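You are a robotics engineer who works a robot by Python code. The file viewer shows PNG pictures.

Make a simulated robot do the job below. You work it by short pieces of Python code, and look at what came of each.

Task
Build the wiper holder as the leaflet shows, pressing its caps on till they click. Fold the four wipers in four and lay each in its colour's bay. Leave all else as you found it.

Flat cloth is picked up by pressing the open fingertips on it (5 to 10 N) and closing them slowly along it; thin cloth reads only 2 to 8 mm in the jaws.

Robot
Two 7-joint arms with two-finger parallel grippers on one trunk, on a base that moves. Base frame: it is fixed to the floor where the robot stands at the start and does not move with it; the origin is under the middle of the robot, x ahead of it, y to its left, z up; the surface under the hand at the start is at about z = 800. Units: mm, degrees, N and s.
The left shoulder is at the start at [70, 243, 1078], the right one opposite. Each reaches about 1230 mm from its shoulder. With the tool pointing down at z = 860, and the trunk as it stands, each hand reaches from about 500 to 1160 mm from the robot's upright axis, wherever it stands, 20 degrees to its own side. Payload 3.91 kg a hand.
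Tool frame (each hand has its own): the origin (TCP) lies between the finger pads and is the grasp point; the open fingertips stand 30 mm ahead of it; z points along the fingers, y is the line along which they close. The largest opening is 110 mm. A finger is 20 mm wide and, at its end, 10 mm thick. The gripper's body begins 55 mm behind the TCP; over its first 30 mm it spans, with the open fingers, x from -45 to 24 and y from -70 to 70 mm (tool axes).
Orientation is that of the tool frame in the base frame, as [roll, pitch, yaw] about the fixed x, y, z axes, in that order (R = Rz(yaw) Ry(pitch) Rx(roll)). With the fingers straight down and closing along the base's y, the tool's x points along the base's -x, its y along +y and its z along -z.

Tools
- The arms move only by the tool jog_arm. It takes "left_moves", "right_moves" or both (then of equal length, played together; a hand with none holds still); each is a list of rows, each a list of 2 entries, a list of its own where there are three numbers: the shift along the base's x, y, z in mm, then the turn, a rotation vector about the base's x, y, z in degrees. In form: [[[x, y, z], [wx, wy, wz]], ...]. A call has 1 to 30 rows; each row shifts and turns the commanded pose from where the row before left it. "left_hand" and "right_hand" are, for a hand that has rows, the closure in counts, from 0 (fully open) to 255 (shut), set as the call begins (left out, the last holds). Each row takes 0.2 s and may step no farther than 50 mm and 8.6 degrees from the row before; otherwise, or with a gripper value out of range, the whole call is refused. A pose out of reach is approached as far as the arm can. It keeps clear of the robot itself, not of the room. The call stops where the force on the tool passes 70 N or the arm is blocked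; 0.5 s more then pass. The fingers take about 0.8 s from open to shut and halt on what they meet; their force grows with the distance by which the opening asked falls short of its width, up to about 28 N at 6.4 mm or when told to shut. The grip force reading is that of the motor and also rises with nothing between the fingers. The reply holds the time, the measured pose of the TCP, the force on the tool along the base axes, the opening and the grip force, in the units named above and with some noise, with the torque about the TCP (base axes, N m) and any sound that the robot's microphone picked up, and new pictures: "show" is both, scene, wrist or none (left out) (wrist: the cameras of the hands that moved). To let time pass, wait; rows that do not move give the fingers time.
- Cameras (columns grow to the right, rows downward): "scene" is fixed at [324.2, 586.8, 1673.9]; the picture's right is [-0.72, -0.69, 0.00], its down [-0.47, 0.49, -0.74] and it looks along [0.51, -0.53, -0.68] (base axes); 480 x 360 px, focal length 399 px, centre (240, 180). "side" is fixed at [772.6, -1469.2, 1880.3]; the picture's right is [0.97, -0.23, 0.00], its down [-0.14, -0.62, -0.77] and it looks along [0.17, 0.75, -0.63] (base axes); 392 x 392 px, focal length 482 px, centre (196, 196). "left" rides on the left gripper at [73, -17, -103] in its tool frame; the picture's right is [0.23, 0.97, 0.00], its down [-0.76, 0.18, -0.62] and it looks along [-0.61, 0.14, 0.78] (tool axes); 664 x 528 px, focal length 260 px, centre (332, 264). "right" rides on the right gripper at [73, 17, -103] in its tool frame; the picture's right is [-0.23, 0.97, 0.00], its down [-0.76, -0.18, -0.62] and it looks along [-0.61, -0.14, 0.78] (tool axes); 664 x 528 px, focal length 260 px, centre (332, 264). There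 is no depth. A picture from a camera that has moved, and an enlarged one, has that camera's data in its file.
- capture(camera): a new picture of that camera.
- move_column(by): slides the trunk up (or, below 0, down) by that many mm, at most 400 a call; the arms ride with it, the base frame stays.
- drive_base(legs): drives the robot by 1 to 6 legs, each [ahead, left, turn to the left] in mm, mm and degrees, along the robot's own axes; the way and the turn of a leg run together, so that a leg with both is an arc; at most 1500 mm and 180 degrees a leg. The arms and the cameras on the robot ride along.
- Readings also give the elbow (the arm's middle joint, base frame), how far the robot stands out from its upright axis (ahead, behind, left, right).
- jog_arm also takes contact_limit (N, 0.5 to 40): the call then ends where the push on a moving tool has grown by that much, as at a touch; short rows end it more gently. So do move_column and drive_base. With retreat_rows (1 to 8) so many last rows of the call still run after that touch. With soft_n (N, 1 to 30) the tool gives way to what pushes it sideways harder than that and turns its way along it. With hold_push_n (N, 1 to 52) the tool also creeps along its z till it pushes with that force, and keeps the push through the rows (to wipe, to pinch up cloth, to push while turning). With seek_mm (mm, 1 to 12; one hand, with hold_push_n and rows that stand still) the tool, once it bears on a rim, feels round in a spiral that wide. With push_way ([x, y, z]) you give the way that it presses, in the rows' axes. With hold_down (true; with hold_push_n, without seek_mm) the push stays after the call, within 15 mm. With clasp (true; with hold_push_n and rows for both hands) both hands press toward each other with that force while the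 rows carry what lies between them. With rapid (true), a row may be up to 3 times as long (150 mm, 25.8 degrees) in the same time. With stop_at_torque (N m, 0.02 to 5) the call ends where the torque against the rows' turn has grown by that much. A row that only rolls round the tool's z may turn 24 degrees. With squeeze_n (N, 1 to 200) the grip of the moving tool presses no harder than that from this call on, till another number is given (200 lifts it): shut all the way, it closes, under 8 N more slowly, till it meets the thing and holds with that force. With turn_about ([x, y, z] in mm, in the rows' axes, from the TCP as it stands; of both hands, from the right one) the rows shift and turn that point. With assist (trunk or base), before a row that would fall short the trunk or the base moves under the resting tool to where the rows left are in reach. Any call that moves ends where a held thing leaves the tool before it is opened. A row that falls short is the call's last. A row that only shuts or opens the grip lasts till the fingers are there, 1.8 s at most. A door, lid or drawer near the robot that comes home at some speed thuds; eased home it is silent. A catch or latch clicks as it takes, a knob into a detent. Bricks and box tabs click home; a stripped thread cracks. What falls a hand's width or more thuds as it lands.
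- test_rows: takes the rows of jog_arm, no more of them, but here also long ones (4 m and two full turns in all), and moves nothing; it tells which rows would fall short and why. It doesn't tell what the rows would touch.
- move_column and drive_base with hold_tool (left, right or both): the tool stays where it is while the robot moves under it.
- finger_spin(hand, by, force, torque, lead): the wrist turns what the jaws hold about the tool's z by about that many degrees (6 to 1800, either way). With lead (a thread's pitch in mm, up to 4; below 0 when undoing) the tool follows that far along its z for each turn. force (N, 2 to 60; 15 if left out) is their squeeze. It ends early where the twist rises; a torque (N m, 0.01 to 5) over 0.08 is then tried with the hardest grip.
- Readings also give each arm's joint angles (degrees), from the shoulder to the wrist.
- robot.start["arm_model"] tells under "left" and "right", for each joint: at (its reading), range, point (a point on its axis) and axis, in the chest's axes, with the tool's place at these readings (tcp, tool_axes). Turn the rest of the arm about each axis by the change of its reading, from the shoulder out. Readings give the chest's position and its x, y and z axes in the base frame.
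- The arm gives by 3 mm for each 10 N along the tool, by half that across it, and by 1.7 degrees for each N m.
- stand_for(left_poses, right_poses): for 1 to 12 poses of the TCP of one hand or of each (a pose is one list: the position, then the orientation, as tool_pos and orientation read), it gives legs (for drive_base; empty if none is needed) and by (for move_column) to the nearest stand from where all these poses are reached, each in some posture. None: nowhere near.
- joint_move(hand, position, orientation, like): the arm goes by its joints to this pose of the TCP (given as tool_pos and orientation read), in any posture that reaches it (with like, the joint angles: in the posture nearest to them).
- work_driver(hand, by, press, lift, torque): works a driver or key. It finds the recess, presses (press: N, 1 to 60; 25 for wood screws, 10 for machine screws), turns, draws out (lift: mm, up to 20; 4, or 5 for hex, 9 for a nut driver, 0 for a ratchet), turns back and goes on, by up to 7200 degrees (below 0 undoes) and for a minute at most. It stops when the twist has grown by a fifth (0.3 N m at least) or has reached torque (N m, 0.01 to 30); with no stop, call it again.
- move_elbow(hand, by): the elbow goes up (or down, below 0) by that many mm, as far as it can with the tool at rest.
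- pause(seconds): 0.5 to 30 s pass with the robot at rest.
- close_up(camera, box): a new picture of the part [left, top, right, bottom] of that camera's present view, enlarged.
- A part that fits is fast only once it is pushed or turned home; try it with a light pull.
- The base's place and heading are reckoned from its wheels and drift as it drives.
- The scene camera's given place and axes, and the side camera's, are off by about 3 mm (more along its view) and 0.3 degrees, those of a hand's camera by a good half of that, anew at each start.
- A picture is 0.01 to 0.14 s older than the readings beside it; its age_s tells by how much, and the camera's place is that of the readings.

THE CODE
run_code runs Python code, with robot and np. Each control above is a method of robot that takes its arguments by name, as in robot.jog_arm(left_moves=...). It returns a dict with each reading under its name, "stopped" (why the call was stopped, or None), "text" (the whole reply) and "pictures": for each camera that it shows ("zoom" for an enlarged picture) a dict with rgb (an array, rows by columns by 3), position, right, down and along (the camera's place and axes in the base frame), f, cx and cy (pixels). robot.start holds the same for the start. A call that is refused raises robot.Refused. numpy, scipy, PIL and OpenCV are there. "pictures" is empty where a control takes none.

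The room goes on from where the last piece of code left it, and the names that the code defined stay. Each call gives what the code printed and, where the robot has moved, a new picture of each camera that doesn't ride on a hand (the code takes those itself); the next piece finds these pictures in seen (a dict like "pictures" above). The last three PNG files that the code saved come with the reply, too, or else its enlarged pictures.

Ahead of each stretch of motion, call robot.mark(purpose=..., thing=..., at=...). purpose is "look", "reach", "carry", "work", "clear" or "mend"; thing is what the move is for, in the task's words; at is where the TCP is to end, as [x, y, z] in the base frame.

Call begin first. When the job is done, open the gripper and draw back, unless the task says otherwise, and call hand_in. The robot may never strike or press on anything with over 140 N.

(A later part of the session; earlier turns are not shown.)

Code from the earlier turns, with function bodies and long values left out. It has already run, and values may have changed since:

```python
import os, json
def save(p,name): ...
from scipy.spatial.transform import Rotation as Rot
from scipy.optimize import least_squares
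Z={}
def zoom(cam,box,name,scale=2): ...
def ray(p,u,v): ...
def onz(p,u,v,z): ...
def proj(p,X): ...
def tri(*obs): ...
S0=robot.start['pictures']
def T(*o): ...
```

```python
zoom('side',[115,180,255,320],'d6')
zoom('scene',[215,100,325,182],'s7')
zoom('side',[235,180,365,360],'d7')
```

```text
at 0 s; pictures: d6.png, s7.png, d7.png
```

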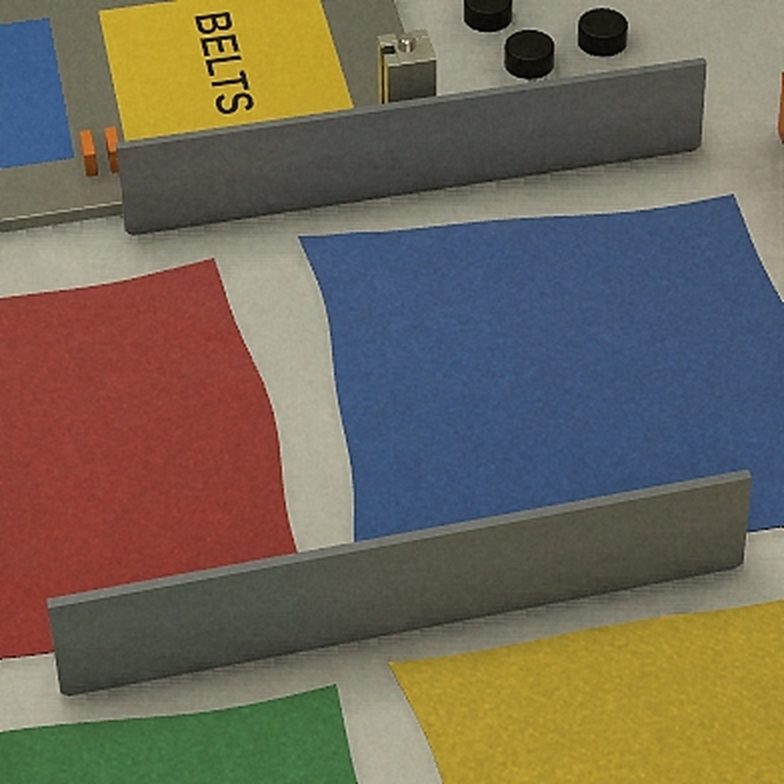

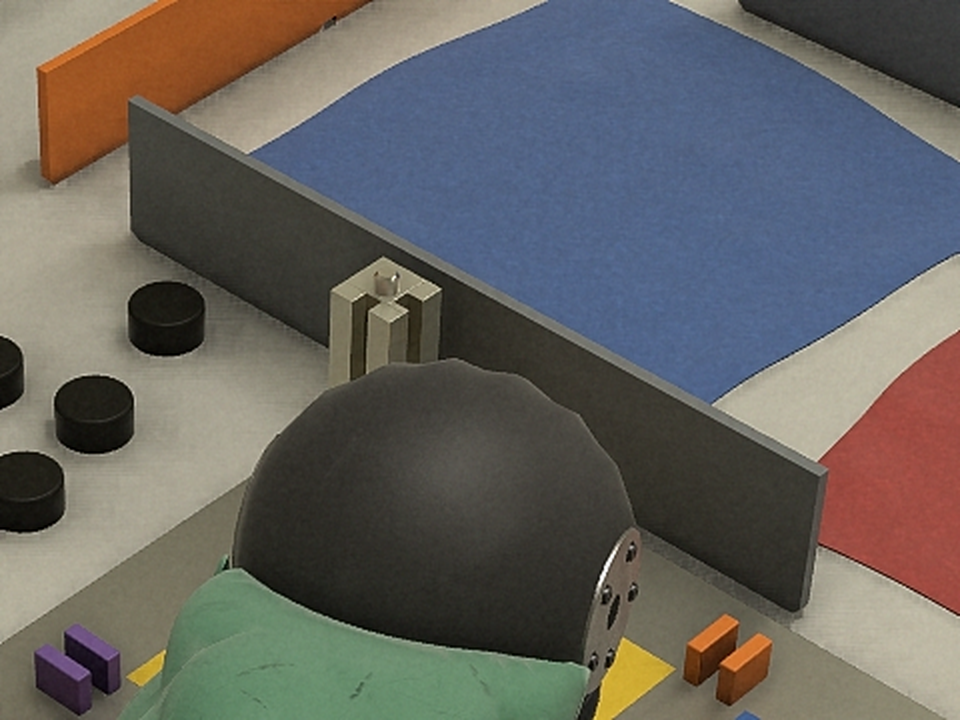

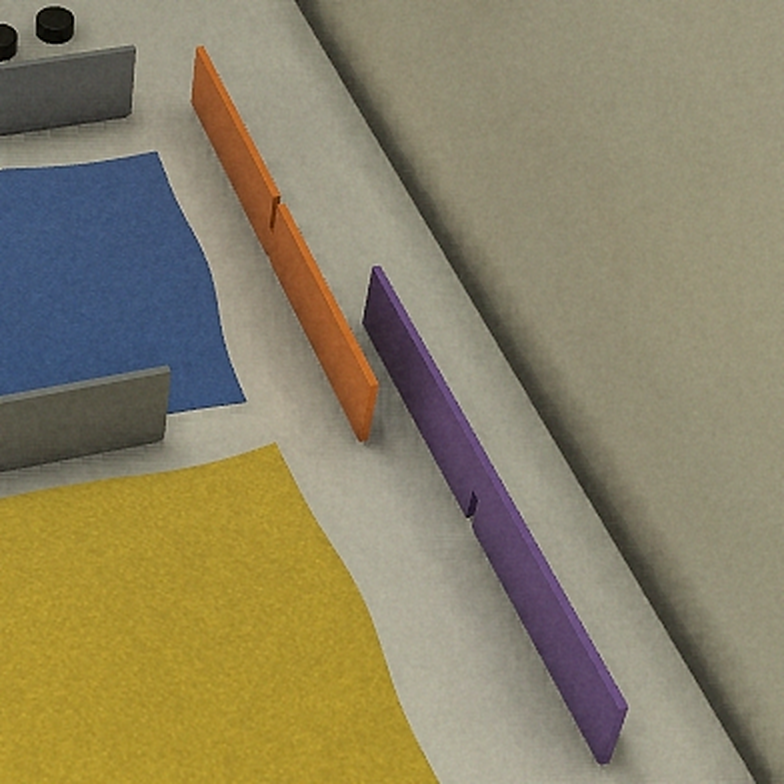

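```python
zoom('left',[0,30,332,294],'l2')
zoom('left',[370,130,664,364],'l3')
zoom('right',[332,0,664,330],'r1')
```

```text
at 0 s; pictures: l2.png, l3.png, r1.png
```

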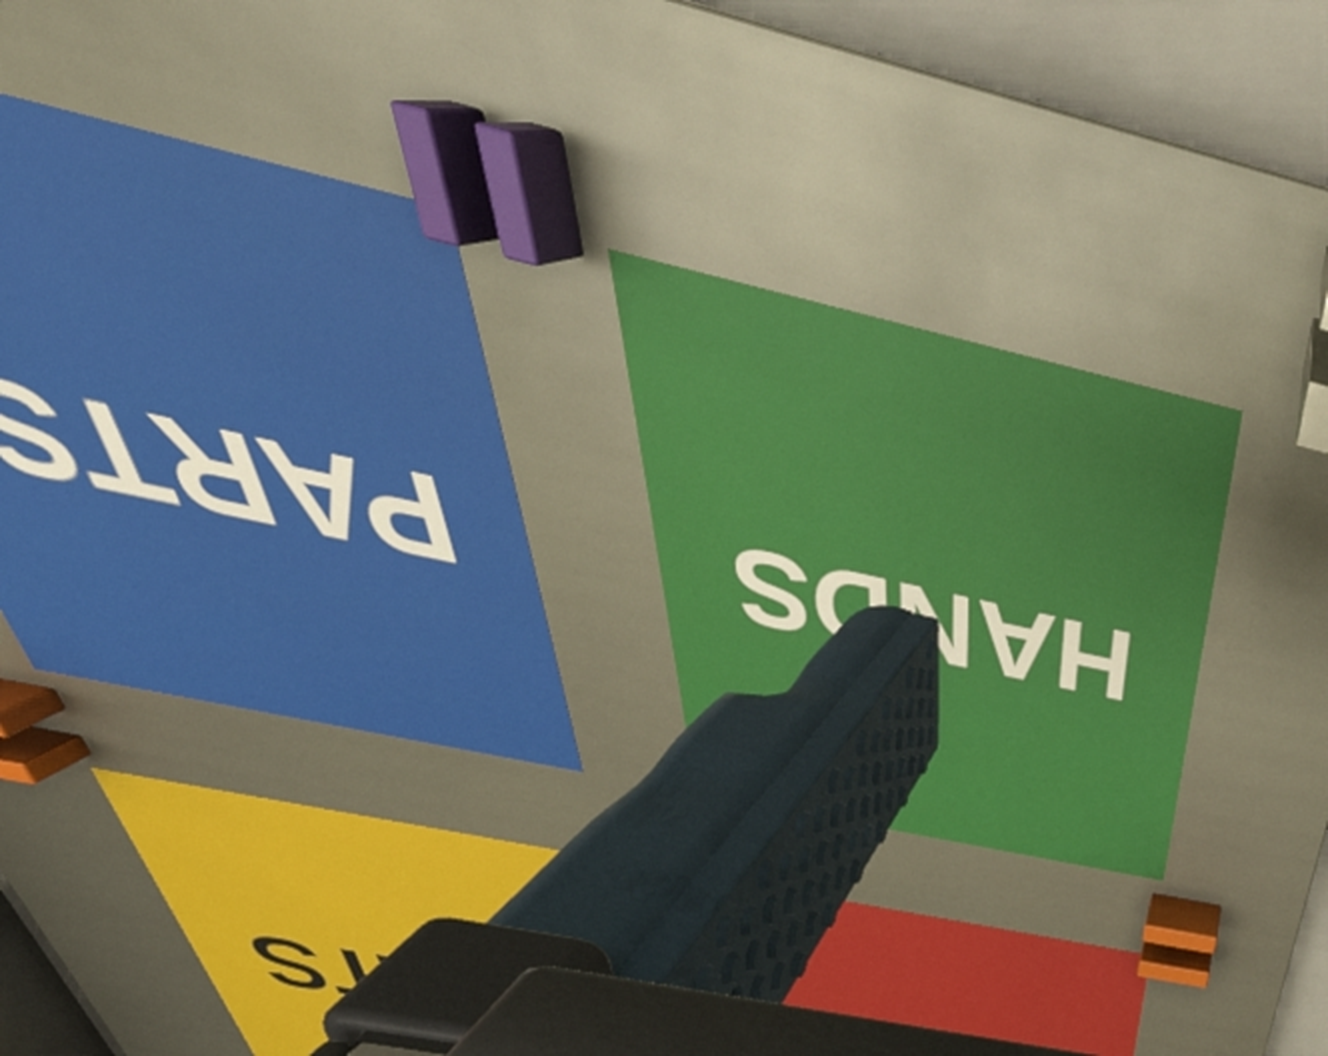

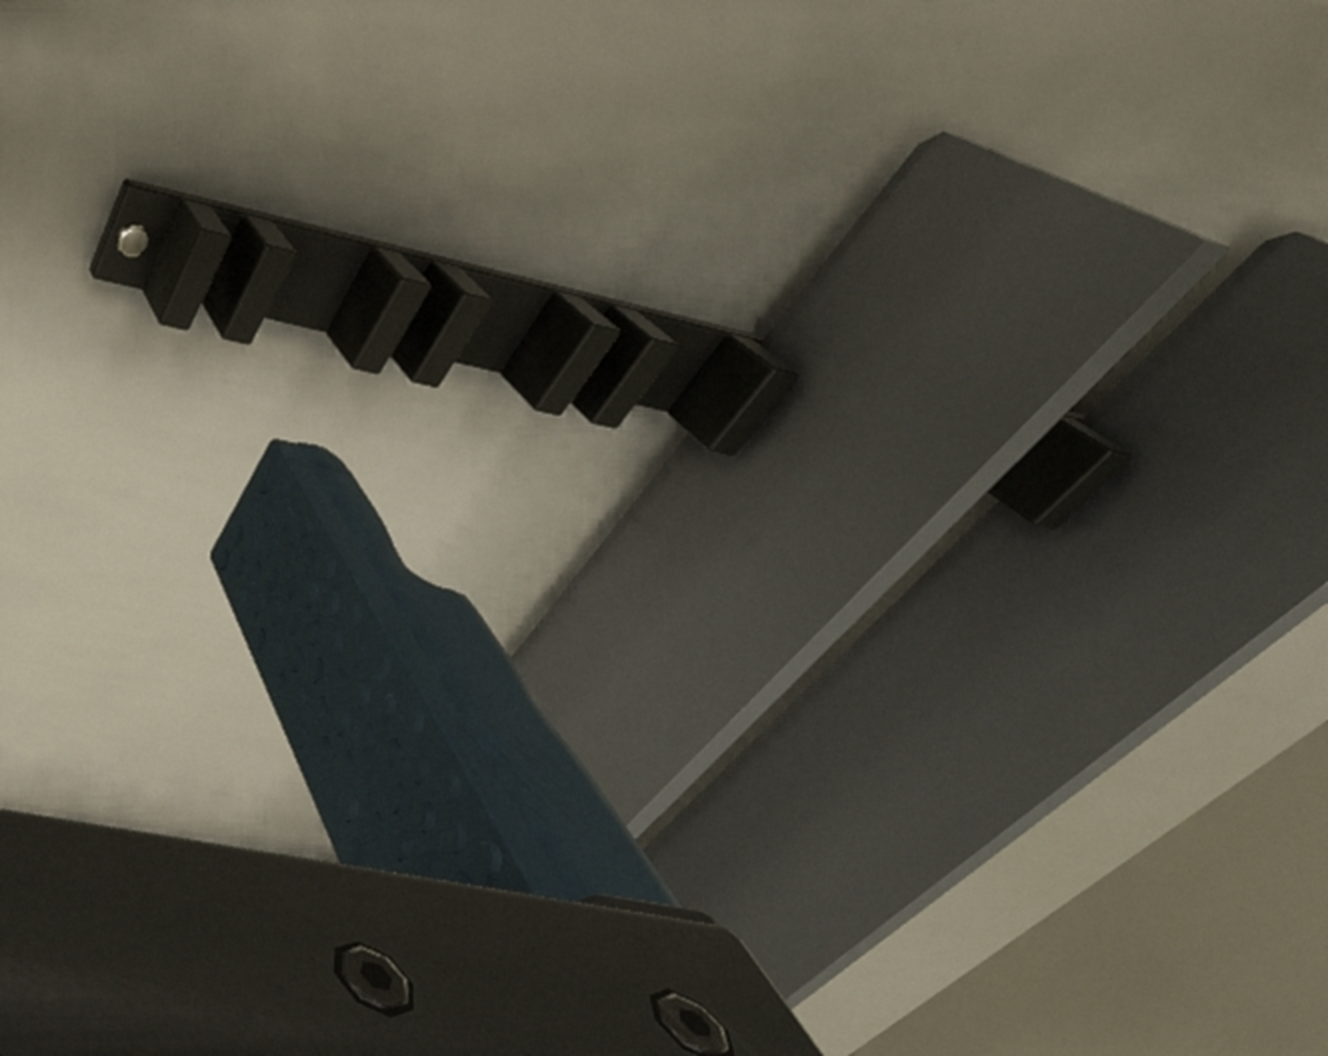

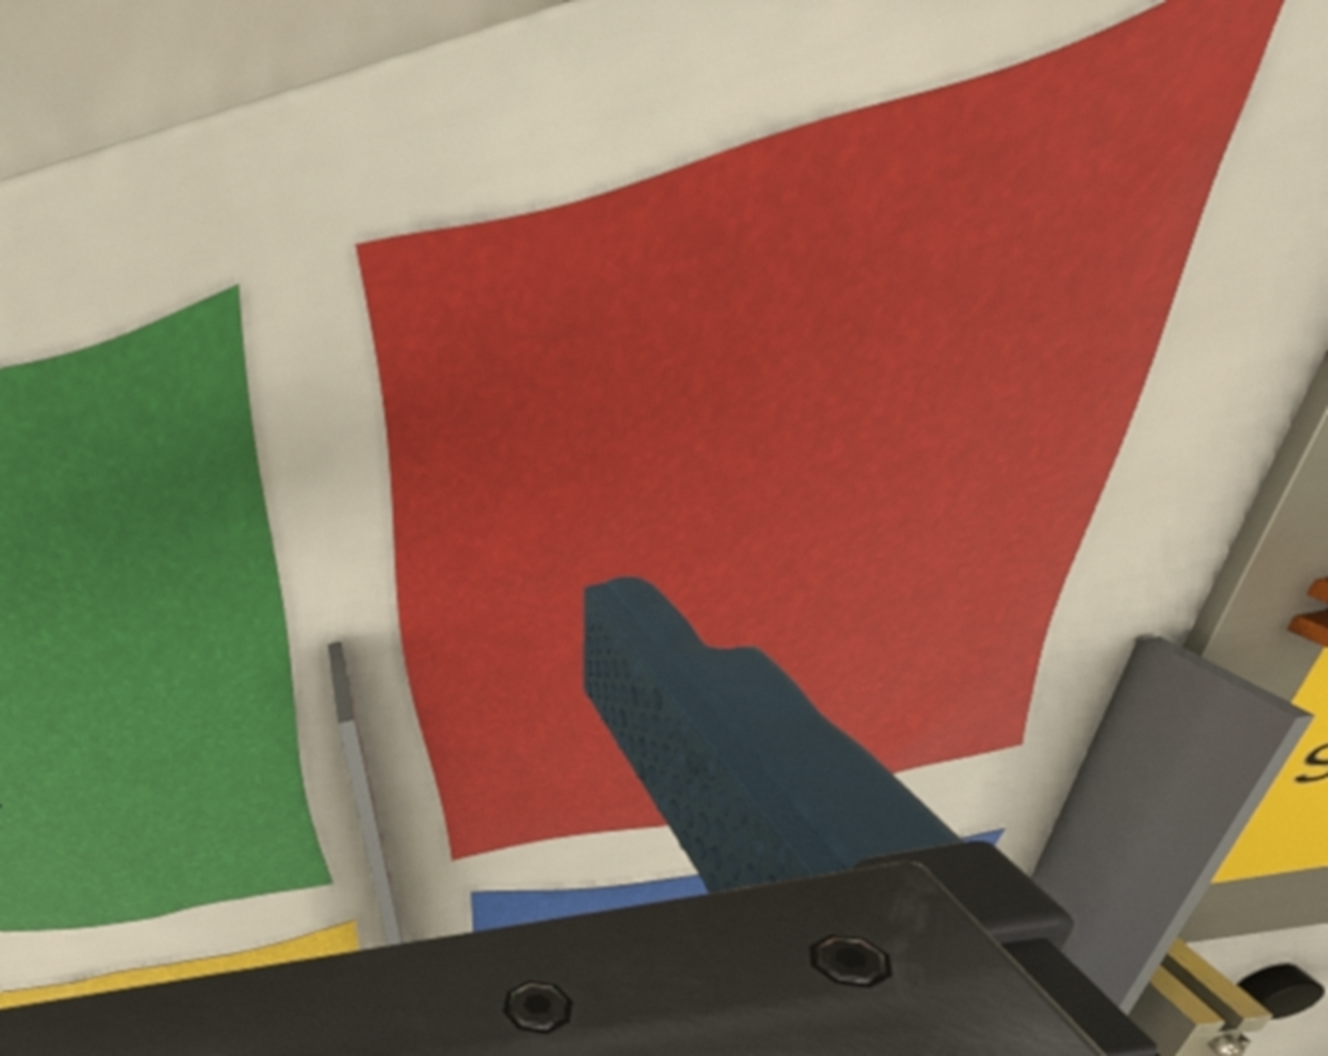

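```python
zoom('right',[30,70,390,356],'r2')
zoom('side',[60,210,325,392],'d8')
zoom('scene',[290,60,470,200],'s8')
```

```text
at 0 s; pictures: r2.png, d8.png, s8.png
```

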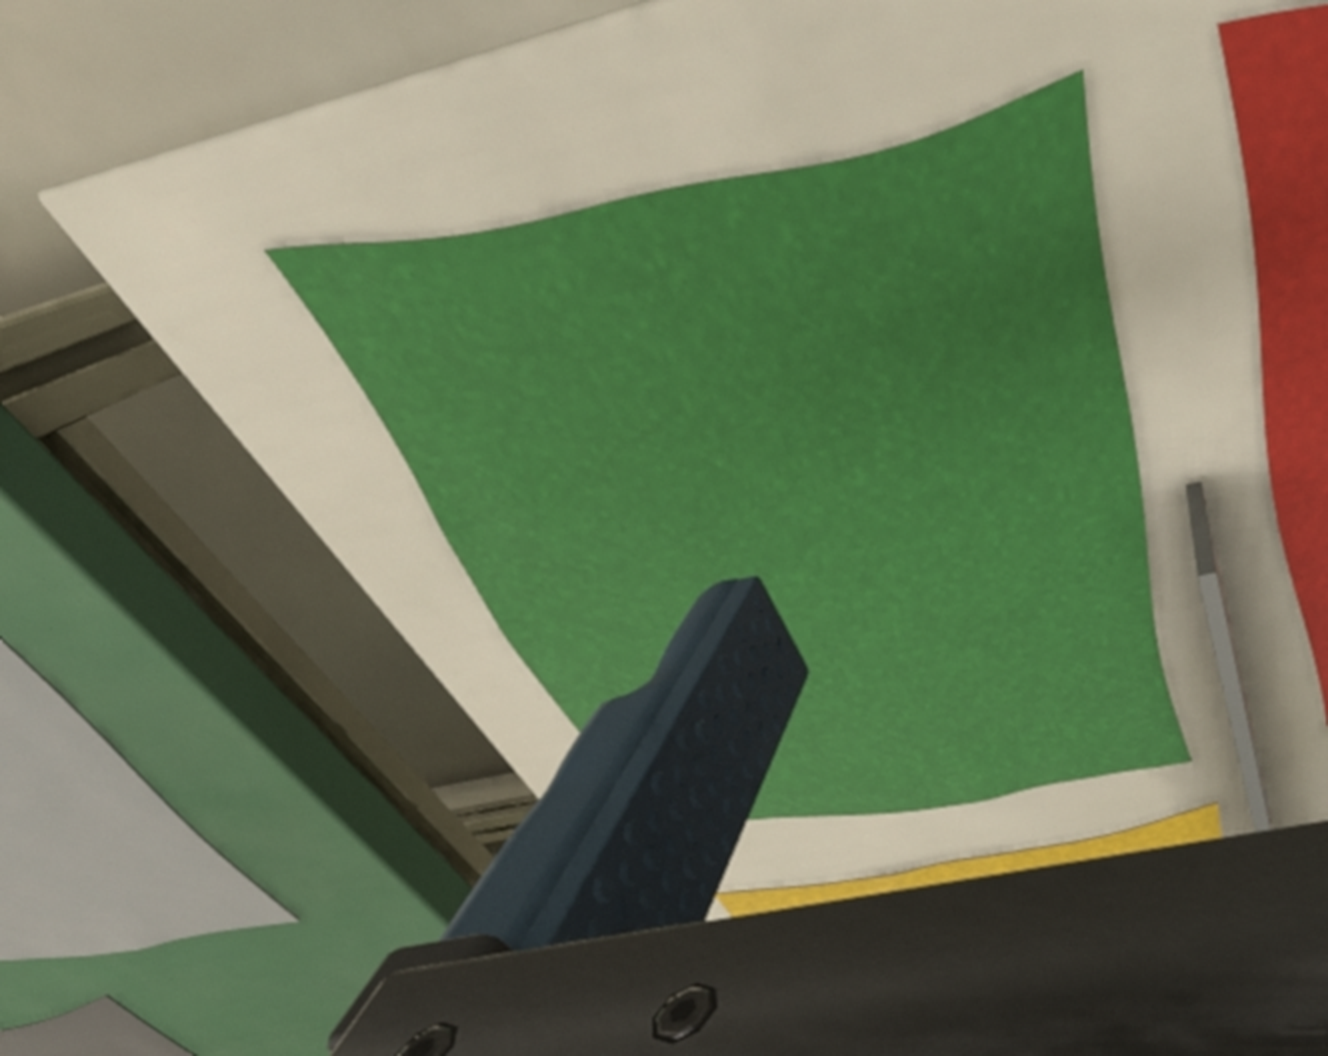

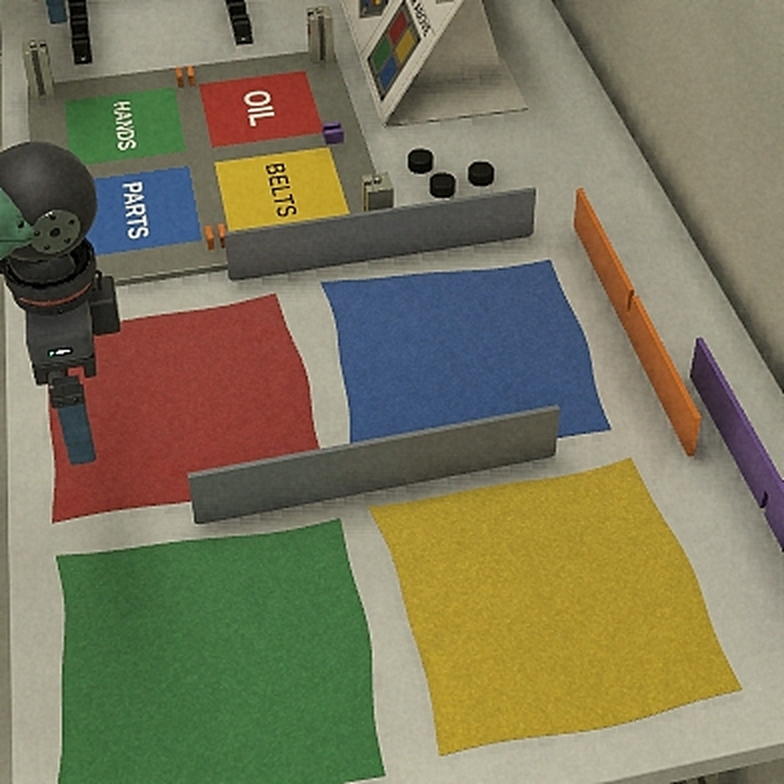

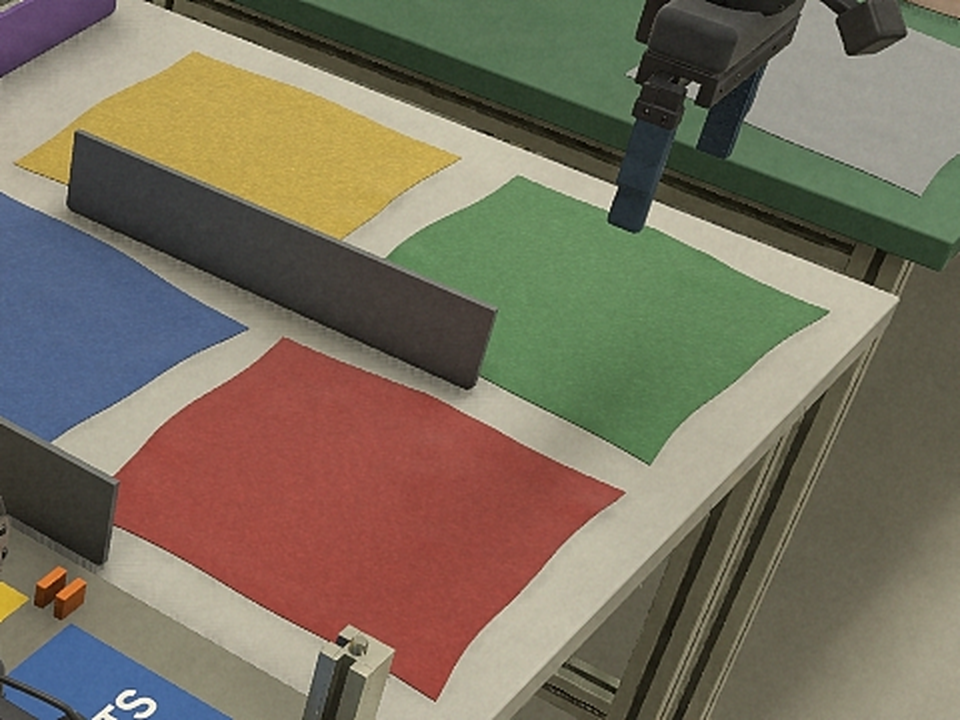

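```python
CAMS=['scene','side','left','right']
def camof(n):
    if n in Z and 'cam' in Z[n]: return Z[n]['cam']
    return {'s':'scene','d':'side','l':'left','r':'right'}[n[0]]
def corrected(p,c):
    Rc=np.stack([p['right'],p['down'],p['along']],1).astype(float)
    U,_,Vt=np.linalg.svd(Rc); Rc=U@Vt
    R2=Rc@Rot.from_rotvec(np.radians(c[:3])).as_matrix()
    q=dict(p); q['position']=np.array(p['position'])+Rc@c[3:6]; q['right'],q['down'],q['along']=R2.T
    return q
HP0=dict(cx=843,cy=-56,yaw=0,zp=810,a=186,zs=892,c=200,zt=882,p=205,o=158,i=15,zc=801,ft=30,fw=10,fy=55)
def hp(P,u,v,z):
    t=np.radians(P['yaw']); return np.array([P['cx']+u*np.cos(t)-v*np.sin(t),P['cy']+u*np.sin(t)+v*np.cos(t),z])
def ev(P,s):
    return eval(s,{},P)
HOBS=[ # model point (u,v,z), observations
('-a,a,zs',[('s2',382,276),('d1',134,130),('l1',665,631)]),
('a,a,zs',[('s1',260,204),('d4',390,172)]),
('a,-a,zs',[('s4',651,190),('d2',565,611)]),
('-a,-a,zs',[('s3',740,233)]),
('-c,c,zt',[('s2',389,391),('l1',957,402),('d1',89,132)]),
('c,c,zt',[('s1',177,232),('d4',429,165)]),
('c,-c,zt',[('s4',647,171),('d2',629,660)]),
('-c,-c,zt',[('s3',821,258)]),
('-p,p,zp',[('s2',372,617),('l1',912,213),('d1',111,312)]),
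('p,p,zp',[('s1',187,441)]),('-p,-p,zp',[('s3',788,464)]),
('o,o,zp',[('s1',455,434),('d4',334,428),('d2',274,190)]),
('o,i,zp',[('s1',867,149)]),
('-o,o,zp',[('l1',229,697),('d1',261,370),('l2',1241,411)]),
('-i,o,zp',[('d1',701,316),('l2',1164,879)]),
('-i,i,zp',[('d1',745,570)]),('-o,i,zp',[('l2',608,249)]),
('-i,-i,zp',[('d1',758,632),('l2',582,771)]),
('-o,-o,zp',[('s3',523,465)]),
('-i,-o,zp',[('s3',66,194),('l2',36,668),('d6',73,157)]),
('i,-o,zp',[('l2',91,768),('s7',676,670)]),
('o,-i,zp',[('d2',370,496),('d4',430,734),('s7',127,678)]),
('i,o,zp',[('d5',541,526)]),('i,i,zp',[('d5',573,685)]),('i,-i,zp',[('d5',580,724)]),
]
FREE={
'c_red_FR':[('s6',452,487),('r1',453,859),('s8',283,338)],
'c_red_NR':[('s8',625,492),('r1',357,245),('r2',1219,24),('d8',52,522)],
'c_red_FL':[('r1',1023,743),('d6',214,259),('d8',275,294)],
'c_red_NL':[('s3',918,376),('s8',436,700)],
'c_green_NL':[('s8',651,464),('r1',238,285),('r2',1083,70),('d8',57,556)],
'c_green_NR':[('s8',829,312),('r2',266,250)],
'c_green_FL':[('r1',331,883),('r2',1190,761),('d6',335,685),('d8',339,519)],
'c_green_FR':[('s6',850,211),('s8',518,176),('d8',384,776)],
'c_blue_NR':[('s6',395,471),('r1',472,892)],
'c_blue_NL':[('r1',1004,828),('d6',299,237)],
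'c_blue_FL':[('d6',734,195),('d7',157,152)],
'c_blue_FR':[('d7',245,402),('d8',610,429)],
'c_yellow_NL':[('d6',389,662),('r1',356,921),('r2',1219,802)],
'c_yellow_NR':[('s6',754,183),('d8',440,754)],
'c_yellow_FR':[('s6',299,2),('s8',193,52),('d8',741,688)],
'c_yellow_FL':[('s8',15,163),('d7',276,443),('d8',631,459)],
'W1n':[('s7',824,472),('d6',121,146),('r1',1305,714)],
'W1f':[('s7',133,98),('d6',705,62)],
'W2n':[('s6',813,441),('d6',49,603),('r1',346,721),('r2',1208,574)],
'W2f':[('s6',104,136),('d6',750,474)],
'W3f':[('s5',325,147),('d5',720,140)],
'W3n':[('d5',94,208),('l3',1215,244)],
'W4f':[('s5',70,316),('d5',694,61)],
'screwN':[('l3',132,241),('d1',333,199),('d5',246,461)],
'screwF':[('s5',829,97),('d5',653,411),('d4',91,298)],
'cap1':[('s4',153,470),('d3',323,234)],'cap2':[('s4',249,364),('d3',411,331)],'cap3':[('s4',98,307),('d3',566,284)],
}
def Rm(o): return Rot.from_euler('xyz',o,degrees=True).as_matrix()
st=robot.start
TP={'left':(np.array(st['left_tool_pos']),Rm(st['left_orientation'])),'right':(np.array(st['right_tool_pos']),Rm(st['right_orientation']))}
FOBS=[('left','fw,-fy,ft','l2',937,619),('left','-fw,-fy,ft','l2',938,751),('left','fw,fy,ft','l3',275,439),('left','-fw,fy,ft','l3',210,555),
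      ('right','fw,fy,ft','r1',585,587),('right','-fw,fy,ft','r1',585,692),('right','fw,-fy,ft','r2',758,576),('right','-fw,-fy,ft','r2',809,671)]
def solve(verbose=True):
    keys=list(HP0); fk=list(FREE)
    X0=[]
    for k in fk:
        if k.startswith('c_'): n,u,v=FREE[k][0]; X0.append(onz(Z[n],u,v,801))
        else: X0.append(T(*FREE[k])[0])
    x0=np.concatenate([np.zeros(24),[HP0[k] for k in keys],np.ravel(X0)])
    def unpack(x):
        C={c:x[6*i:6*i+6] for i,c in enumerate(CAMS)}
        P=dict(zip(keys,x[24:24+len(keys)])); F=dict(zip(fk,x[24+len(keys):].reshape(-1,3)))
        return C,P,F
    def res(x,lab=None):
        C,P,F=unpack(x); r=[]; cache={}
        def ob(n,u,v,X,s,name):
            if n not in cache: cache[n]=corrected(Z[n],C[camof(n)])
            e=(proj(cache[n],X)-[u,v])/s; r.extend(e)
            if lab is not None: lab.append((name,n,e*s))
        for s,obs in HOBS:
            X=hp(P,*ev(P,s))
            for n,u,v in obs: ob(n,u,v,X,1.5,s)
        for k in fk:
            for n,u,v in FREE[k]: ob(n,u,v,F[k],1.7,k)
            if k.startswith('c_'): r.append((F[k][2]-P['zc'])/0.7)
        for h,s,n,u,v in FOBS:
            ob(n,u,v,TP[h][0]+TP[h][1]@np.array(ev(P,s)),3,s)
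        r+= [(P['ft']-30)/0.7,(P['fw']-10)/0.7,(P['fy']-55)/0.7]
        for c in CAMS:
            k=1 if c in('scene','side') else 0.6
            r.extend(C[c][:3]/(0.25*k)); r.extend(C[c][3:]/(np.array([2.5,2.5,4])*k))
        return np.array(r)
    s=least_squares(res,x0,loss='soft_l1',f_scale=2)
    C,P,F=unpack(s.x)
    if verbose:
        lab=[]; res(s.x,lab)
        print('cost',s.cost,'n',len(s.fun))
        for l in lab:
            if np.linalg.norm(l[2])>4: print('  big',l)
        for c in CAMS: print(c,np.round(C[c],2).tolist())
        print({k:round(float(v),2) for k,v in P.items()})
        for k in fk: print(k,F[k])
        cov=np.linalg.inv(s.jac.T@s.jac); sd=np.sqrt(np.diag(cov)); print('sd',dict(zip(keys,np.round(sd[24:24+len(keys)],2).tolist())))
    return C,P,F
C,P,F=solve()
```

```text
cost 28.516954404689212 n 297
scene [-0.38, -0.13, -0.06, -1.15, 1.99, 4.09]
side [0.07, -0.23, -0.09, -1.14, 2.39, 2.16]
left [-0.12, 0.02, -0.07, -1.01, 0.01, 0.25]
right [-0.05, 0.0, 0.12, 0.67, 0.55, 0.02]
{'cx': 838.27, 'cy': -48.32, 'yaw': -0.08, 'zp': 809.64, 'a': 184.96, 'zs': 888.8, 'c': 199.67, 'zt': 880.43, 'p': 204.35, 'o': 157.85, 'i': 16.21, 'zc': 801.35, 'ft': 29.7, 'fw': 9.77, 'fy': 55.8}
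c_red_FR [ 900.8 -563.4  801.1]
c_red_NR [ 639.3 -569.8  801.3]
c_red_FL [ 891.1 -305.1  801.3]
c_red_NL [ 628.7 -310.   801.3]
c_green_NL [ 640.9 -608.9  801.3]
c_green_NR [ 627.6 -868.   801.4]
c_green_FL [ 901.7 -626.4  801.5]
c_green_FR [ 888.9 -885.1  801.3]
c_blue_NR [ 925.  -556.1  801.4]
c_blue_NL [ 943.  -298.1  801.3]
c_blue_FL [1204.6 -319.6  801.3]
c_blue_FR [1185.9 -577.6  801.3]
c_yellow_NL [ 930.8 -618.1  801.4]
c_yellow_NR [ 935.7 -877.2  801.3]
c_yellow_FR [1198.1 -875.6  801.3]
c_yellow_FL [1193.4 -617.9  801.6]
W1n [ 844.7 -272.1  868.8]
W1f [1197.3 -272.4  868.9]
W2n [ 769.1 -600.7  869. ]
W2f [1121.3 -596.5  869.3]
W3f [995.3 381.6 874.5]
W3n [642.7 380.5 875.5]
W4f [995.3 481.4 874.7]
screwN [708.8 212.3 806.3]
screwF [928.7 211.4 806.5]
cap1 [1101.7 -114.7  815.4]
cap2 [1116.3 -167.2  815.5]
cap3 [1167.4 -155.6  815.6]
sd {'cx': 0.78, 'cy': 0.29, 'yaw': 0.05, 'zp': 1.32, 'a': 0.22, 'zs': 1.28, 'c': 0.24, 'zt': 1.28, 'p': 0.26, 'o': 0.19, 'i': 0.12, 'zc': 1.4, 'ft': 0.66, 'fw': 0.19, 'fy': 0.49}
at 0 s; pictures: none, as the robot has not moved
```

```python
def cz(n): return corrected(Z[n],C[camof(n)])
def loc(X):
    t=np.radians(P['yaw']); d=np.array(X[:2])-[P['cx'],P['cy']]
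    return np.array([d[0]*np.cos(t)+d[1]*np.sin(t),-d[0]*np.sin(t)+d[1]*np.cos(t)])
def TC(*o): return tri(*[(cz(n),u,v) for n,u,v in o])
for uv in [(484,270),(607,303),(563,498),(443,468),(414,617),(529,645),(492,819),(379,791),(565,708),(535,830),(688,741),(658,862),(811,900),(845,778),(957,402),(665,631),(608,631),(722,631),(581,612),(743,612)]:
    print(uv,loc(onz(cz('l1'),*uv,P['zt'] if uv[1]!=631 else P['zs'])))
zoom('scene',[210,70,290,130],'s9')
zoom('scene',[248,40,328,100],'s10')
zoom('side',[245,185,345,285],'d9')
```

```text
(484, 270) [-199.6  170.2]
(607, 303) [-199.7  177.7]
(563, 498) [-189.2  177.7]
(443, 468) [-189.1  170.1]
(414, 617) [-180.7  170.2]
(529, 645) [-180.8  177.7]
(492, 819) [-170.2  177.8]
(379, 791) [-170.2  170.2]
(565, 708) [-177.8  180.8]
(535, 830) [-170.2  180.7]
(688, 741) [-177.7  189. ]
(658, 862) [-170.1  189.1]
(811, 900) [-170.2  199.7]
(845, 778) [-177.9  199.6]
(957, 402) [-199.6  199.7]
(665, 631) [-185.  185.]
(608, 631) [-184.2  181.6]
(722, 631) [-185.8  188.3]
(581, 612) [-183.4  180.4]
(743, 612) [-185.7  190.3]
at 0 s; pictures: s9.png, s10.png, d9.png
```

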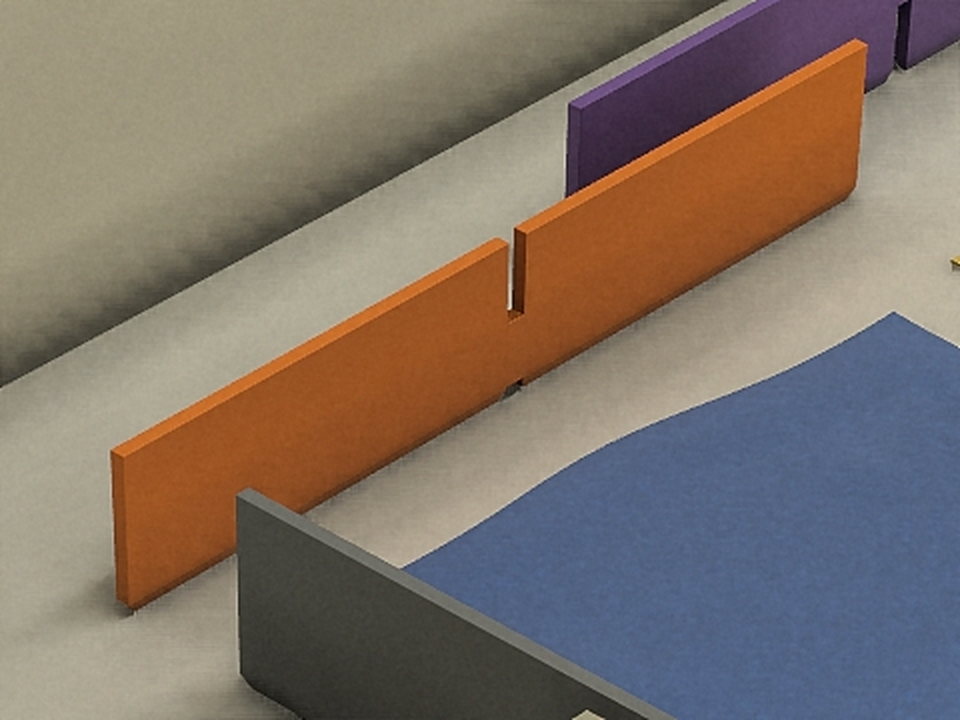

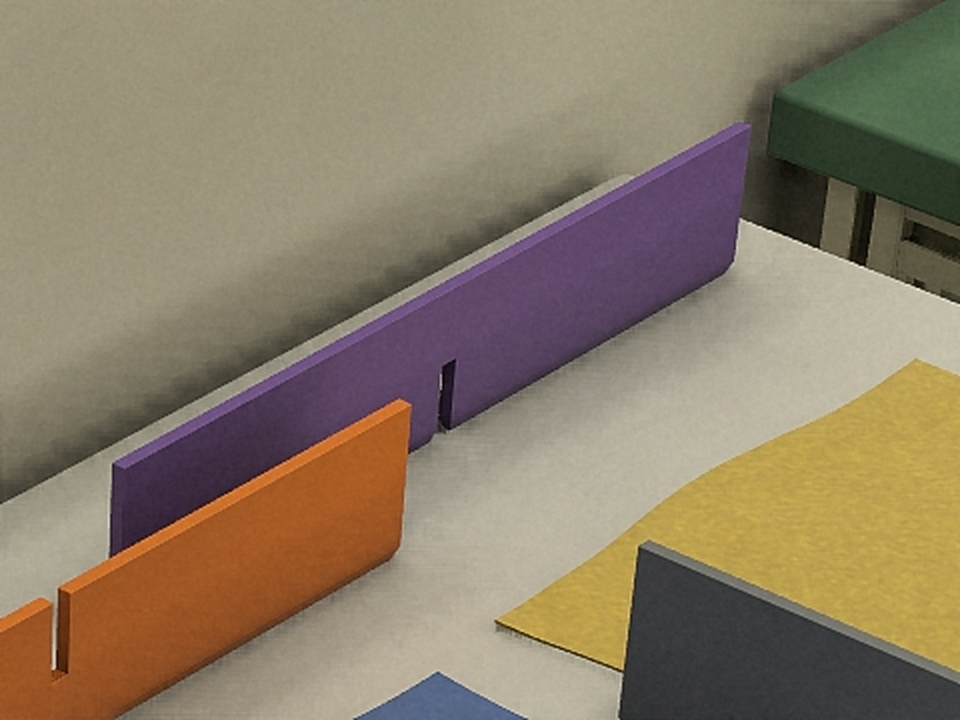

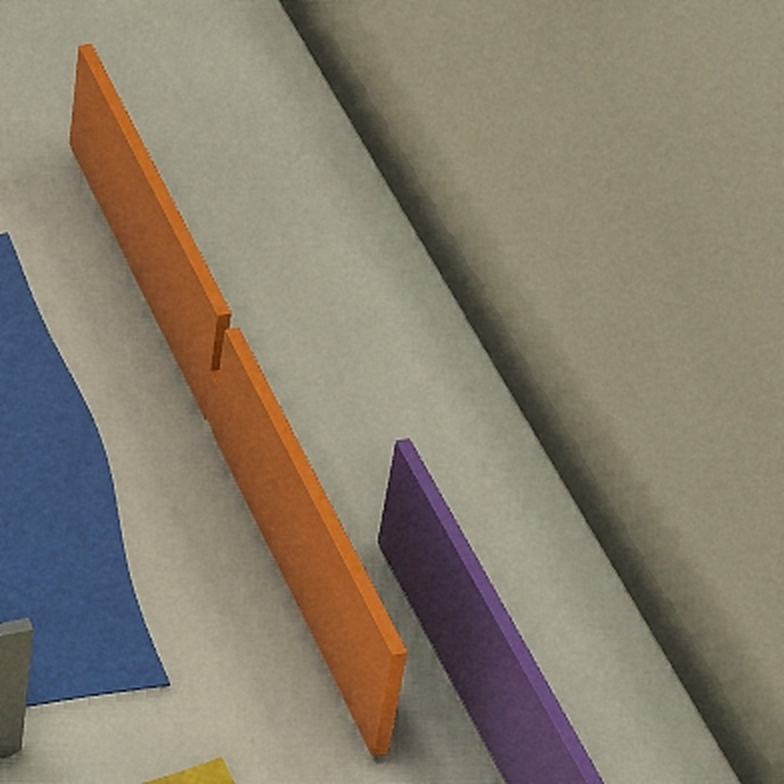

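```python
OL=TC(('s9',116,454),('d9',85,46)); OR=TC(('s9',861,42),('d9',400,654)); print('orange',OL,OR,np.linalg.norm(OL[0]-OR[0]))
print('notch',TC(('s9',503,240),('d9',224,315)),TC(('s9',520,230),('d9',234,329)))
PL=TC(('s9',575,105),('d9',403,440),('s10',119,465)); PR=TC(('s10',744,124),('d7',622,708)); print('purple',PL,PR,np.linalg.norm(PL[0]-PR[0]))
print('orange bottom',TC(('s9',130,611),('d9',75,154)))
print('thick', onz(cz('s9'),111,451,OL[0][2]),onz(cz('s9'),122,457,OL[0][2]))
print('wall thick', onz(cz('s9'),237,495,869),onz(cz('s9'),250,488,869))
print('cap4',onz(cz('s4'),349,233,815.5))
print('cap dia',np.linalg.norm(onz(cz('s4'),97,470,815)-onz(cz('s4'),209,470,815)))
# clips
for uv in [(392,101),(424,102),(455,243),(425,237),(475,124),(510,125),(534,264),(505,255)]:
    print('pclip',uv,loc(onz(cz('l2'),*uv,825.5)))
print(TC(('s1',829,56),('d4',476,632)),TC(('s1',892,97),('d4',404,639)),TC(('s1',946,62),('d4',413,676)))
print('table corner',TC(('s8',897,297),('r2',39,194)))
print('table far corner', onz(cz('s10'),626,173,800))
print('leaflet', onz(cz('d4'),648,654,800), onz(cz('s5'),222,157,800), onz(cz('d3'),752,47,800))
for nm,uv in [('TL',(26,121)),('TR',(166,85)),('BL',(86,248)),('BR',(204,176))]:
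    print(nm,ray(corrected(S0['scene'],C['scene']),*uv))
print('leaf TR',tri((corrected(S0['scene'],C['scene']),166,85),(corrected(S0['side'],C['side']),223,88)))
print('leaf TL',tri((corrected(S0['scene'],C['scene']),26,121),(corrected(S0['side'],C['side']),205,57)))
print(json.dumps(robot.start['arm_model'],default=lambda a:np.round(a,3).tolist()))
```

```text
orange (array([1250.9, -270.9,  858.9]), [0.4, 0.4]) (array([1250.4, -630.6,  859.2]), [0.3, 0.3]) 359.68515739752996
notch (array([1250.4, -446.6,  859.3]), [0.3, 0.3]) (array([1251.1, -455.4,  859.2]), [0.0, 0.0])
purple (array([1292.6, -528.8,  859.6]), [0.1, 0.3, 0.1]) (array([1294.2, -887.3,  859.4]), [0.8, 0.8]) 358.55932856336693
orange bottom (array([1250.2, -273.4,  799.9]), [0.3, 0.3])
thick [1253.8 -271.2  858.9] [1249.  -271.2  858.9]
wall thick [1197.5 -269.9  869. ] [1197.4 -275.3  869. ]
cap4 [1139.6 -232.2  815.5]
cap dia 31.492790845112605
pclip (392, 101) [-177.5  -11.1]
pclip (424, 102) [-178.7   -5.2]
pclip (455, 243) [-155.2   -5.7]
pclip (425, 237) [-155.   -11.5]
pclip (475, 124) [-177.3    3.5]
pclip (510, 125) [-178.7   10.1]
pclip (534, 264) [-155.     9.3]
pclip (505, 255) [-155.3    3.8]
(array([1016.1,  -38.2,  826.4]), [0.4, 0.4]) (array([993. , -38.1, 827. ]), [0.9, 0.9]) (array([992.4, -57.4, 826.8]), [0.8, 0.8])
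table corner (array([ 599. , -922. ,  801.7]), [0.3, 0.3])
table far corner [1374.2 -927.4  800. ]
leaflet [1073.8  -25.8  800. ] [1082.9  393.1  800. ] [1264.8  -29.1  800. ]
TL (array([ 326.2,  586.4, 1669.7]), array([ 0.8, -0.2, -0.5]))
TR (array([ 326.2,  586.4, 1669.7]), array([ 0.7, -0.5, -0.5]))
BL (array([ 326.2,  586.4, 1669.7]), array([ 0.6, -0.2, -0.7]))
BR (array([ 326.2,  586.4, 1669.7]), array([ 0.6, -0.5, -0.7]))
leaf TR (array([1192.7,   -0.6, 1100.3]), [13.8, 13.8])
leaf TL (array([1237.6,  359.4, 1096.1]), [26.8, 26.8])
{"left": {"at": [92.11, 43.75, -81.41, 113.93, -84.86, 98.38, -109.33], "range": [[-66.0, 170.0], [-23.0, 147.0], [-147.0, 147.0], [2.0, 144.0], [-164.0, 164.0], [-115.0, 115.0], [-172.0, 172.0]], "point": [[61.0, 158.3, 0.9], [61.0, 244.9, 0.7], [178.0, 357.1, 5.7], [476.3, 592.4, 24.2], [563.0, 456.1, 52.5], [673.4, 139.3, 104.6], [674.3, 139.2, 49.6]], "axis": [[0.0, -1.0, 0.0022], [-0.0451, 0.0022, 0.999], [-0.7216, -0.6916, -0.0311], [0.1478, -0.1101, -0.9829], [-0.3254, 0.933, -0.1534], [0.9434, 0.3313, 0.0136], [-0.0154, 0.0029, 0.9999]], "slides": [false, false, false, false, false, false, false], "tcp": [676.4, 138.8, -85.4], "tool_axes": [[-0.9999, -0.0002, -0.0154], [-0.0002, 1.0, -0.0029], [0.0154, -0.0029, -0.9999]]}, "right": {"at": [-22.58, 116.02, 18.28, 100.13, 112.5, -79.6, 17.38], "range": [[-66.0, 170.0], [-23.0, 147.0], [-147.0, 147.0], [2.0, 144.0], [-164.0, 164.0], [-115.0, 115.0], [-172.0, 172.0]], "point": [[61.0, -153.5, 1.6], [61.0, -240.1, 1.8], [87.7, -385.8, 68.0], [186.8, -720.5, 219.1], [349.7, -705.6, 206.7], [669.2, -606.1, 150.1], [670.1, -606.3, 95.1]], "axis": [[0.0, -1.0, 0.0022], [-0.9265, 0.0009, 0.3763], [0.1651, -0.8978, 0.4084], [0.0305, 0.4185, 0.9077], [0.9414, 0.2932, -0.1668], [0.2987, -0.9543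, 0.0084], [0.0158, -0.0039, -0.9999]], "slides": [false, false, false, false, false, false, false], "tcp": [672.2, -606.8, -39.9], "tool_axes": [[-0.9999, 0.0, -0.0158], [0.0, 1.0, -0.0039], [0.0158, -0.0039, -0.9999]]}}
at 0 s; pictures: none, as the robot has not moved
```

```python
from scipy.spatial.transform import Slerp
def intool(p,h,pose=None):
    t,R=pose if pose is not None else TP[h]
    q=dict(p); q['position']=R.T@(p['position']-t)
    for k in('right','down','along'): q[k]=R.T@p[k]
    return q
def onax(p,u,v,ax,val):
    o,d=ray(p,u,v); return o+d*(val-o[ax])/d[ax]
q=intool(cz('l2'),'left')
for uv in [(937,619),(872,607),(845,625),(790,690),(725,695),(640,785),(490,918),(445,919),(325,1025)]:
    print(uv,onax(q,*uv,0,10))
ST=dict(robot.start)
def Ryaw(y,tilt=None):
    # y = turn about base z from the start orientation (tool x = -base x)
    R=Rot.from_euler('z',y,degrees=True)*Rot.from_matrix(np.diag([-1.,1,-1]))
    if tilt is not None: R=Rot.from_rotvec(np.radians(tilt))*R
    return R
def pose(h): return np.array(ST[h+'_tool_pos'],float),Rot.from_euler('xyz',ST[h+'_orientation'],degrees=True)
def yawof(h):
    x=pose(h)[1].as_matrix()[:,0]; return np.degrees(np.arctan2(-x[1],-x[0]))
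def tiltof(h):
    z=pose(h)[1].as_matrix()[:,2]; return np.degrees([z[1],-z[0]])
def show(r=None,hs=('left','right')):
    r=r or ST
    for h in hs:
        print(h,np.array(r[h+'_tool_pos']),'yaw %.2f'%yawof(h),'tilt',np.round(tiltof(h),2).tolist(),'F',r[h+'_wrist_force'],'M',r[h+'_moment'],'gap',r[h+'_finger_gap'],'gf',r[h+'_grasp_force'],'q',r[h+'_joint angles'],'elb',r[h+'_elbow'])
    known=set(robot.start.keys())
    print('clock',r['clock'],'stopped',r['stopped'],{k:v for k,v in r.items() if k not in known})
    print('  |',[l for l in r['text'].split('\n') if l.split(':')[0] not in known])
def upd(r):
    ST.update(r); return r
def dense(p0,R0,wps,rad=40):
    # wps: list of (pos,Rot or None); corners are rounded
    Ps=[np.array(p0,float)]; Rs=[R0]
    for w in wps:
        Ps.append(np.array(w[0],float)); Rs.append(w[1] if w[1] is not None else Rs[-1])
    n=len(Ps); pts=[]; 
    def lerp(i,t): return Ps[i]+(Ps[i+1]-Ps[i])*t, i+t
    L=[max(np.linalg.norm(Ps[i+1]-Ps[i]),1e-6) for i in range(n-1)]
    cut=[0]+[min(wps[i-1][2] if len(wps[i-1])>2 else rad,L[i-1]*(0.5 if i>1 else 0.9),L[i]*(0.5 if i<n-2 else 0.9)) for i in range(1,n-1)]+[0]
    for i in range(n-1):
        a=cut[i]/L[i]; b=1-cut[i+1]/L[i]
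        for t in np.linspace(a,b,30): pts.append(lerp(i,t))
        if i<n-2 and cut[i+1]>0:
            A,sa=lerp(i,b); B,sb=lerp(i+1,cut[i+1]/L[i+1])
            for t in np.linspace(0,1,20)[1:-1]:
                pts.append(((1-t)**2*A+2*t*(1-t)*Ps[i+1]+t*t*B,(1-t)**2*sa+2*t*(1-t)*(i+1)+t*t*sb))
    sl=Slerp(np.arange(n),Rot.concatenate(Rs))
    X=np.array([p for p,s in pts]); s=np.clip([s for p,s in pts],0,n-1)
    RR=sl(s)
    ds=np.maximum(np.linalg.norm(np.diff(X,axis=0),axis=1),np.degrees((RR[1:]*RR[:-1].inv()).magnitude())*50/8.6)+1e-9
    return X,s,sl,np.concatenate([[0],np.cumsum(ds)])
def profile(n):
    w=np.ones(n)
    if n>=4: w[0]=0.55; w[-1]=0.35; w[-2]=0.75
    elif n>1: w[-1]=0.6
    return np.concatenate([[0],np.cumsum(w)])/w.sum()
def nrows(L,step):
    n=1
    while np.diff(profile(n)).max()*L>step: n+=1
    return n
def rows_of(D,n):
    X,s,sl,c=D; u=profile(n)*c[-1]
    Pp=np.stack([np.interp(u,c,X[:,k]) for k in range(3)],1); RR=sl(np.clip(np.interp(u,c,s),0,s.max()))
    return [[(Pp[i+1]-Pp[i]).round(3).tolist(),np.degrees((RR[i+1]*RR[i].inv()).as_rotvec()).round(3).tolist()] for i in range(n)]
def cnt(g): return int(np.clip(round(255*(1-g/110.)),0,255))
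def plan(left=None,right=None,step=45,rad=40):
    D={h:dense(*pose(h),w,rad) for h,w in(('left',left),('right',right)) if w}
    n=max(nrows(d[3][-1],step) for d in D.values())
    return {h+'_moves':rows_of(d,n) for h,d in D.items()}
def go(left=None,right=None,lg=None,rg=None,step=45,rad=40,still=0,quiet=False,**kw):
    a=plan(left,right,step,rad)
    for k in a: a[k]+= [[[0,0,0],[0,0,0]]]*still
    n=len(next(iter(a.values()))); 
    for i in range(0,n,30):
        b={k:v[i:i+30] for k,v in a.items()}
        if i==0:
            if lg is not None: b['left_hand']=cnt(lg)
            if rg is not None: b['right_hand']=cnt(rg)
        r=upd(robot.jog_arm(**b,**kw))
        if r['stopped']: break
    if not quiet: show(r,[k[:-6] for k in a])
    return r
def grip(lg=None,rg=None,n=1,**kw):
    a={}
    if lg is not None: a['left_moves']=[[[0,0,0],[0,0,0]]]*n; a['left_hand']=cnt(lg)
    if rg is not None: a['right_moves']=[[[0,0,0],[0,0,0]]]*n; a['right_hand']=cnt(rg)
    r=upd(robot.jog_arm(**a,**kw)); show(r,[h for h in('left','right') if h+'_moves' in a]); return r
def test(left=None,right=None):
    a={}
    for h,w in(('left',left),('right',right)):
        if not w: continue
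        p,R=pose(h); rows=[]
        for x in w:
            p2=np.array(x[0],float); R2=x[1] if x[1] is not None else R
            rows.append([(p2-p).tolist(),np.degrees((R2*R.inv()).as_rotvec()).tolist()]); p,R=p2,R2
        print(h,robot.test_rows(**{h+'_moves':rows})['text'])
test(left=[([819,381,930],Ryaw(0)),([819,381,870],None),([819,381,980],None),([838,137,980],None),([838,137,873],None),([838,137,950],None),([819,481,950],None),([819,481,870],None),([819,481,980],None),([653,-48,980],Ryaw(-90)),([653,-48,873],None)])
test(left=[([819,481,980],Ryaw(0)),([653,-48,980],Ryaw(90)),([653,-48,873],None)])
test(left=[([819,481,980],Ryaw(0)),([1023,-48,980],Ryaw(-90)),([1023,-48,873],None)])
test(right=[([985,-272,940],Ryaw(0)),([985,-272,864],None),([985,-272,980],None),([803,-233,980],None),([803,-233,873],None),([803,-233,950],None),([945,-598,950],None),([945,-598,864],None),([945,-598,980],None),([1023,-48,980],Ryaw(90)),([1023,-48,873],None)])
test(right=[([945,-598,980],Ryaw(0)),([1023,-48,980],Ryaw(-90)),([1023,-48,873],None)])
```

```text
(937, 619) [ 10.  -55.7  29.3]
(872, 607) [ 10.  -63.7  28.7]
(845, 625) [ 10.  -64.8  22.2]
(790, 690) [ 10.  -64.3   4.2]
(725, 695) [ 10.  -69.5   0.5]
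(640, 785) [ 10.  -69.1 -18.1]
(490, 918) [ 10.  -70.  -38.7]
(445, 919) [ 10.  -72.7 -39.6]
(325, 1025) [ 10.  -72.9 -51.4]
left left hand would fall short: row 10, 11 (row 10: joint 7 at its end (1 is at the shoulder); short by 155.0 mm and 25.0 degrees; another posture of the arm reaches the last pose; with assist the robot looks for a place from which the rows are in reach)
left every row is in reach
left left hand would fall short: row 2, 3 (row 2: joint 7 at its end (1 is at the shoulder); short by 357.0 mm and 56.0 degrees; another posture of the arm reaches the last pose; with assist the robot looks for a place from which the rows are in reach)
right right hand would fall short: row 1, 2, 3, 10, 11 (row 1: joint 1, 2 at its end (1 is at the shoulder); short by 48.0 mm and 0.0 degrees; another posture of the arm reaches the last pose; with assist the robot looks for a place from which the rows are in reach)
right right hand would fall short: row 2, 3 (row 2: joint 1, 2 at its end (1 is at the shoulder); short by 310.0 mm and 50.0 degrees; another posture of the arm reaches the last pose; with assist the robot looks for a place from which the rows are in reach)
at 0 s; pictures: scene, side
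```

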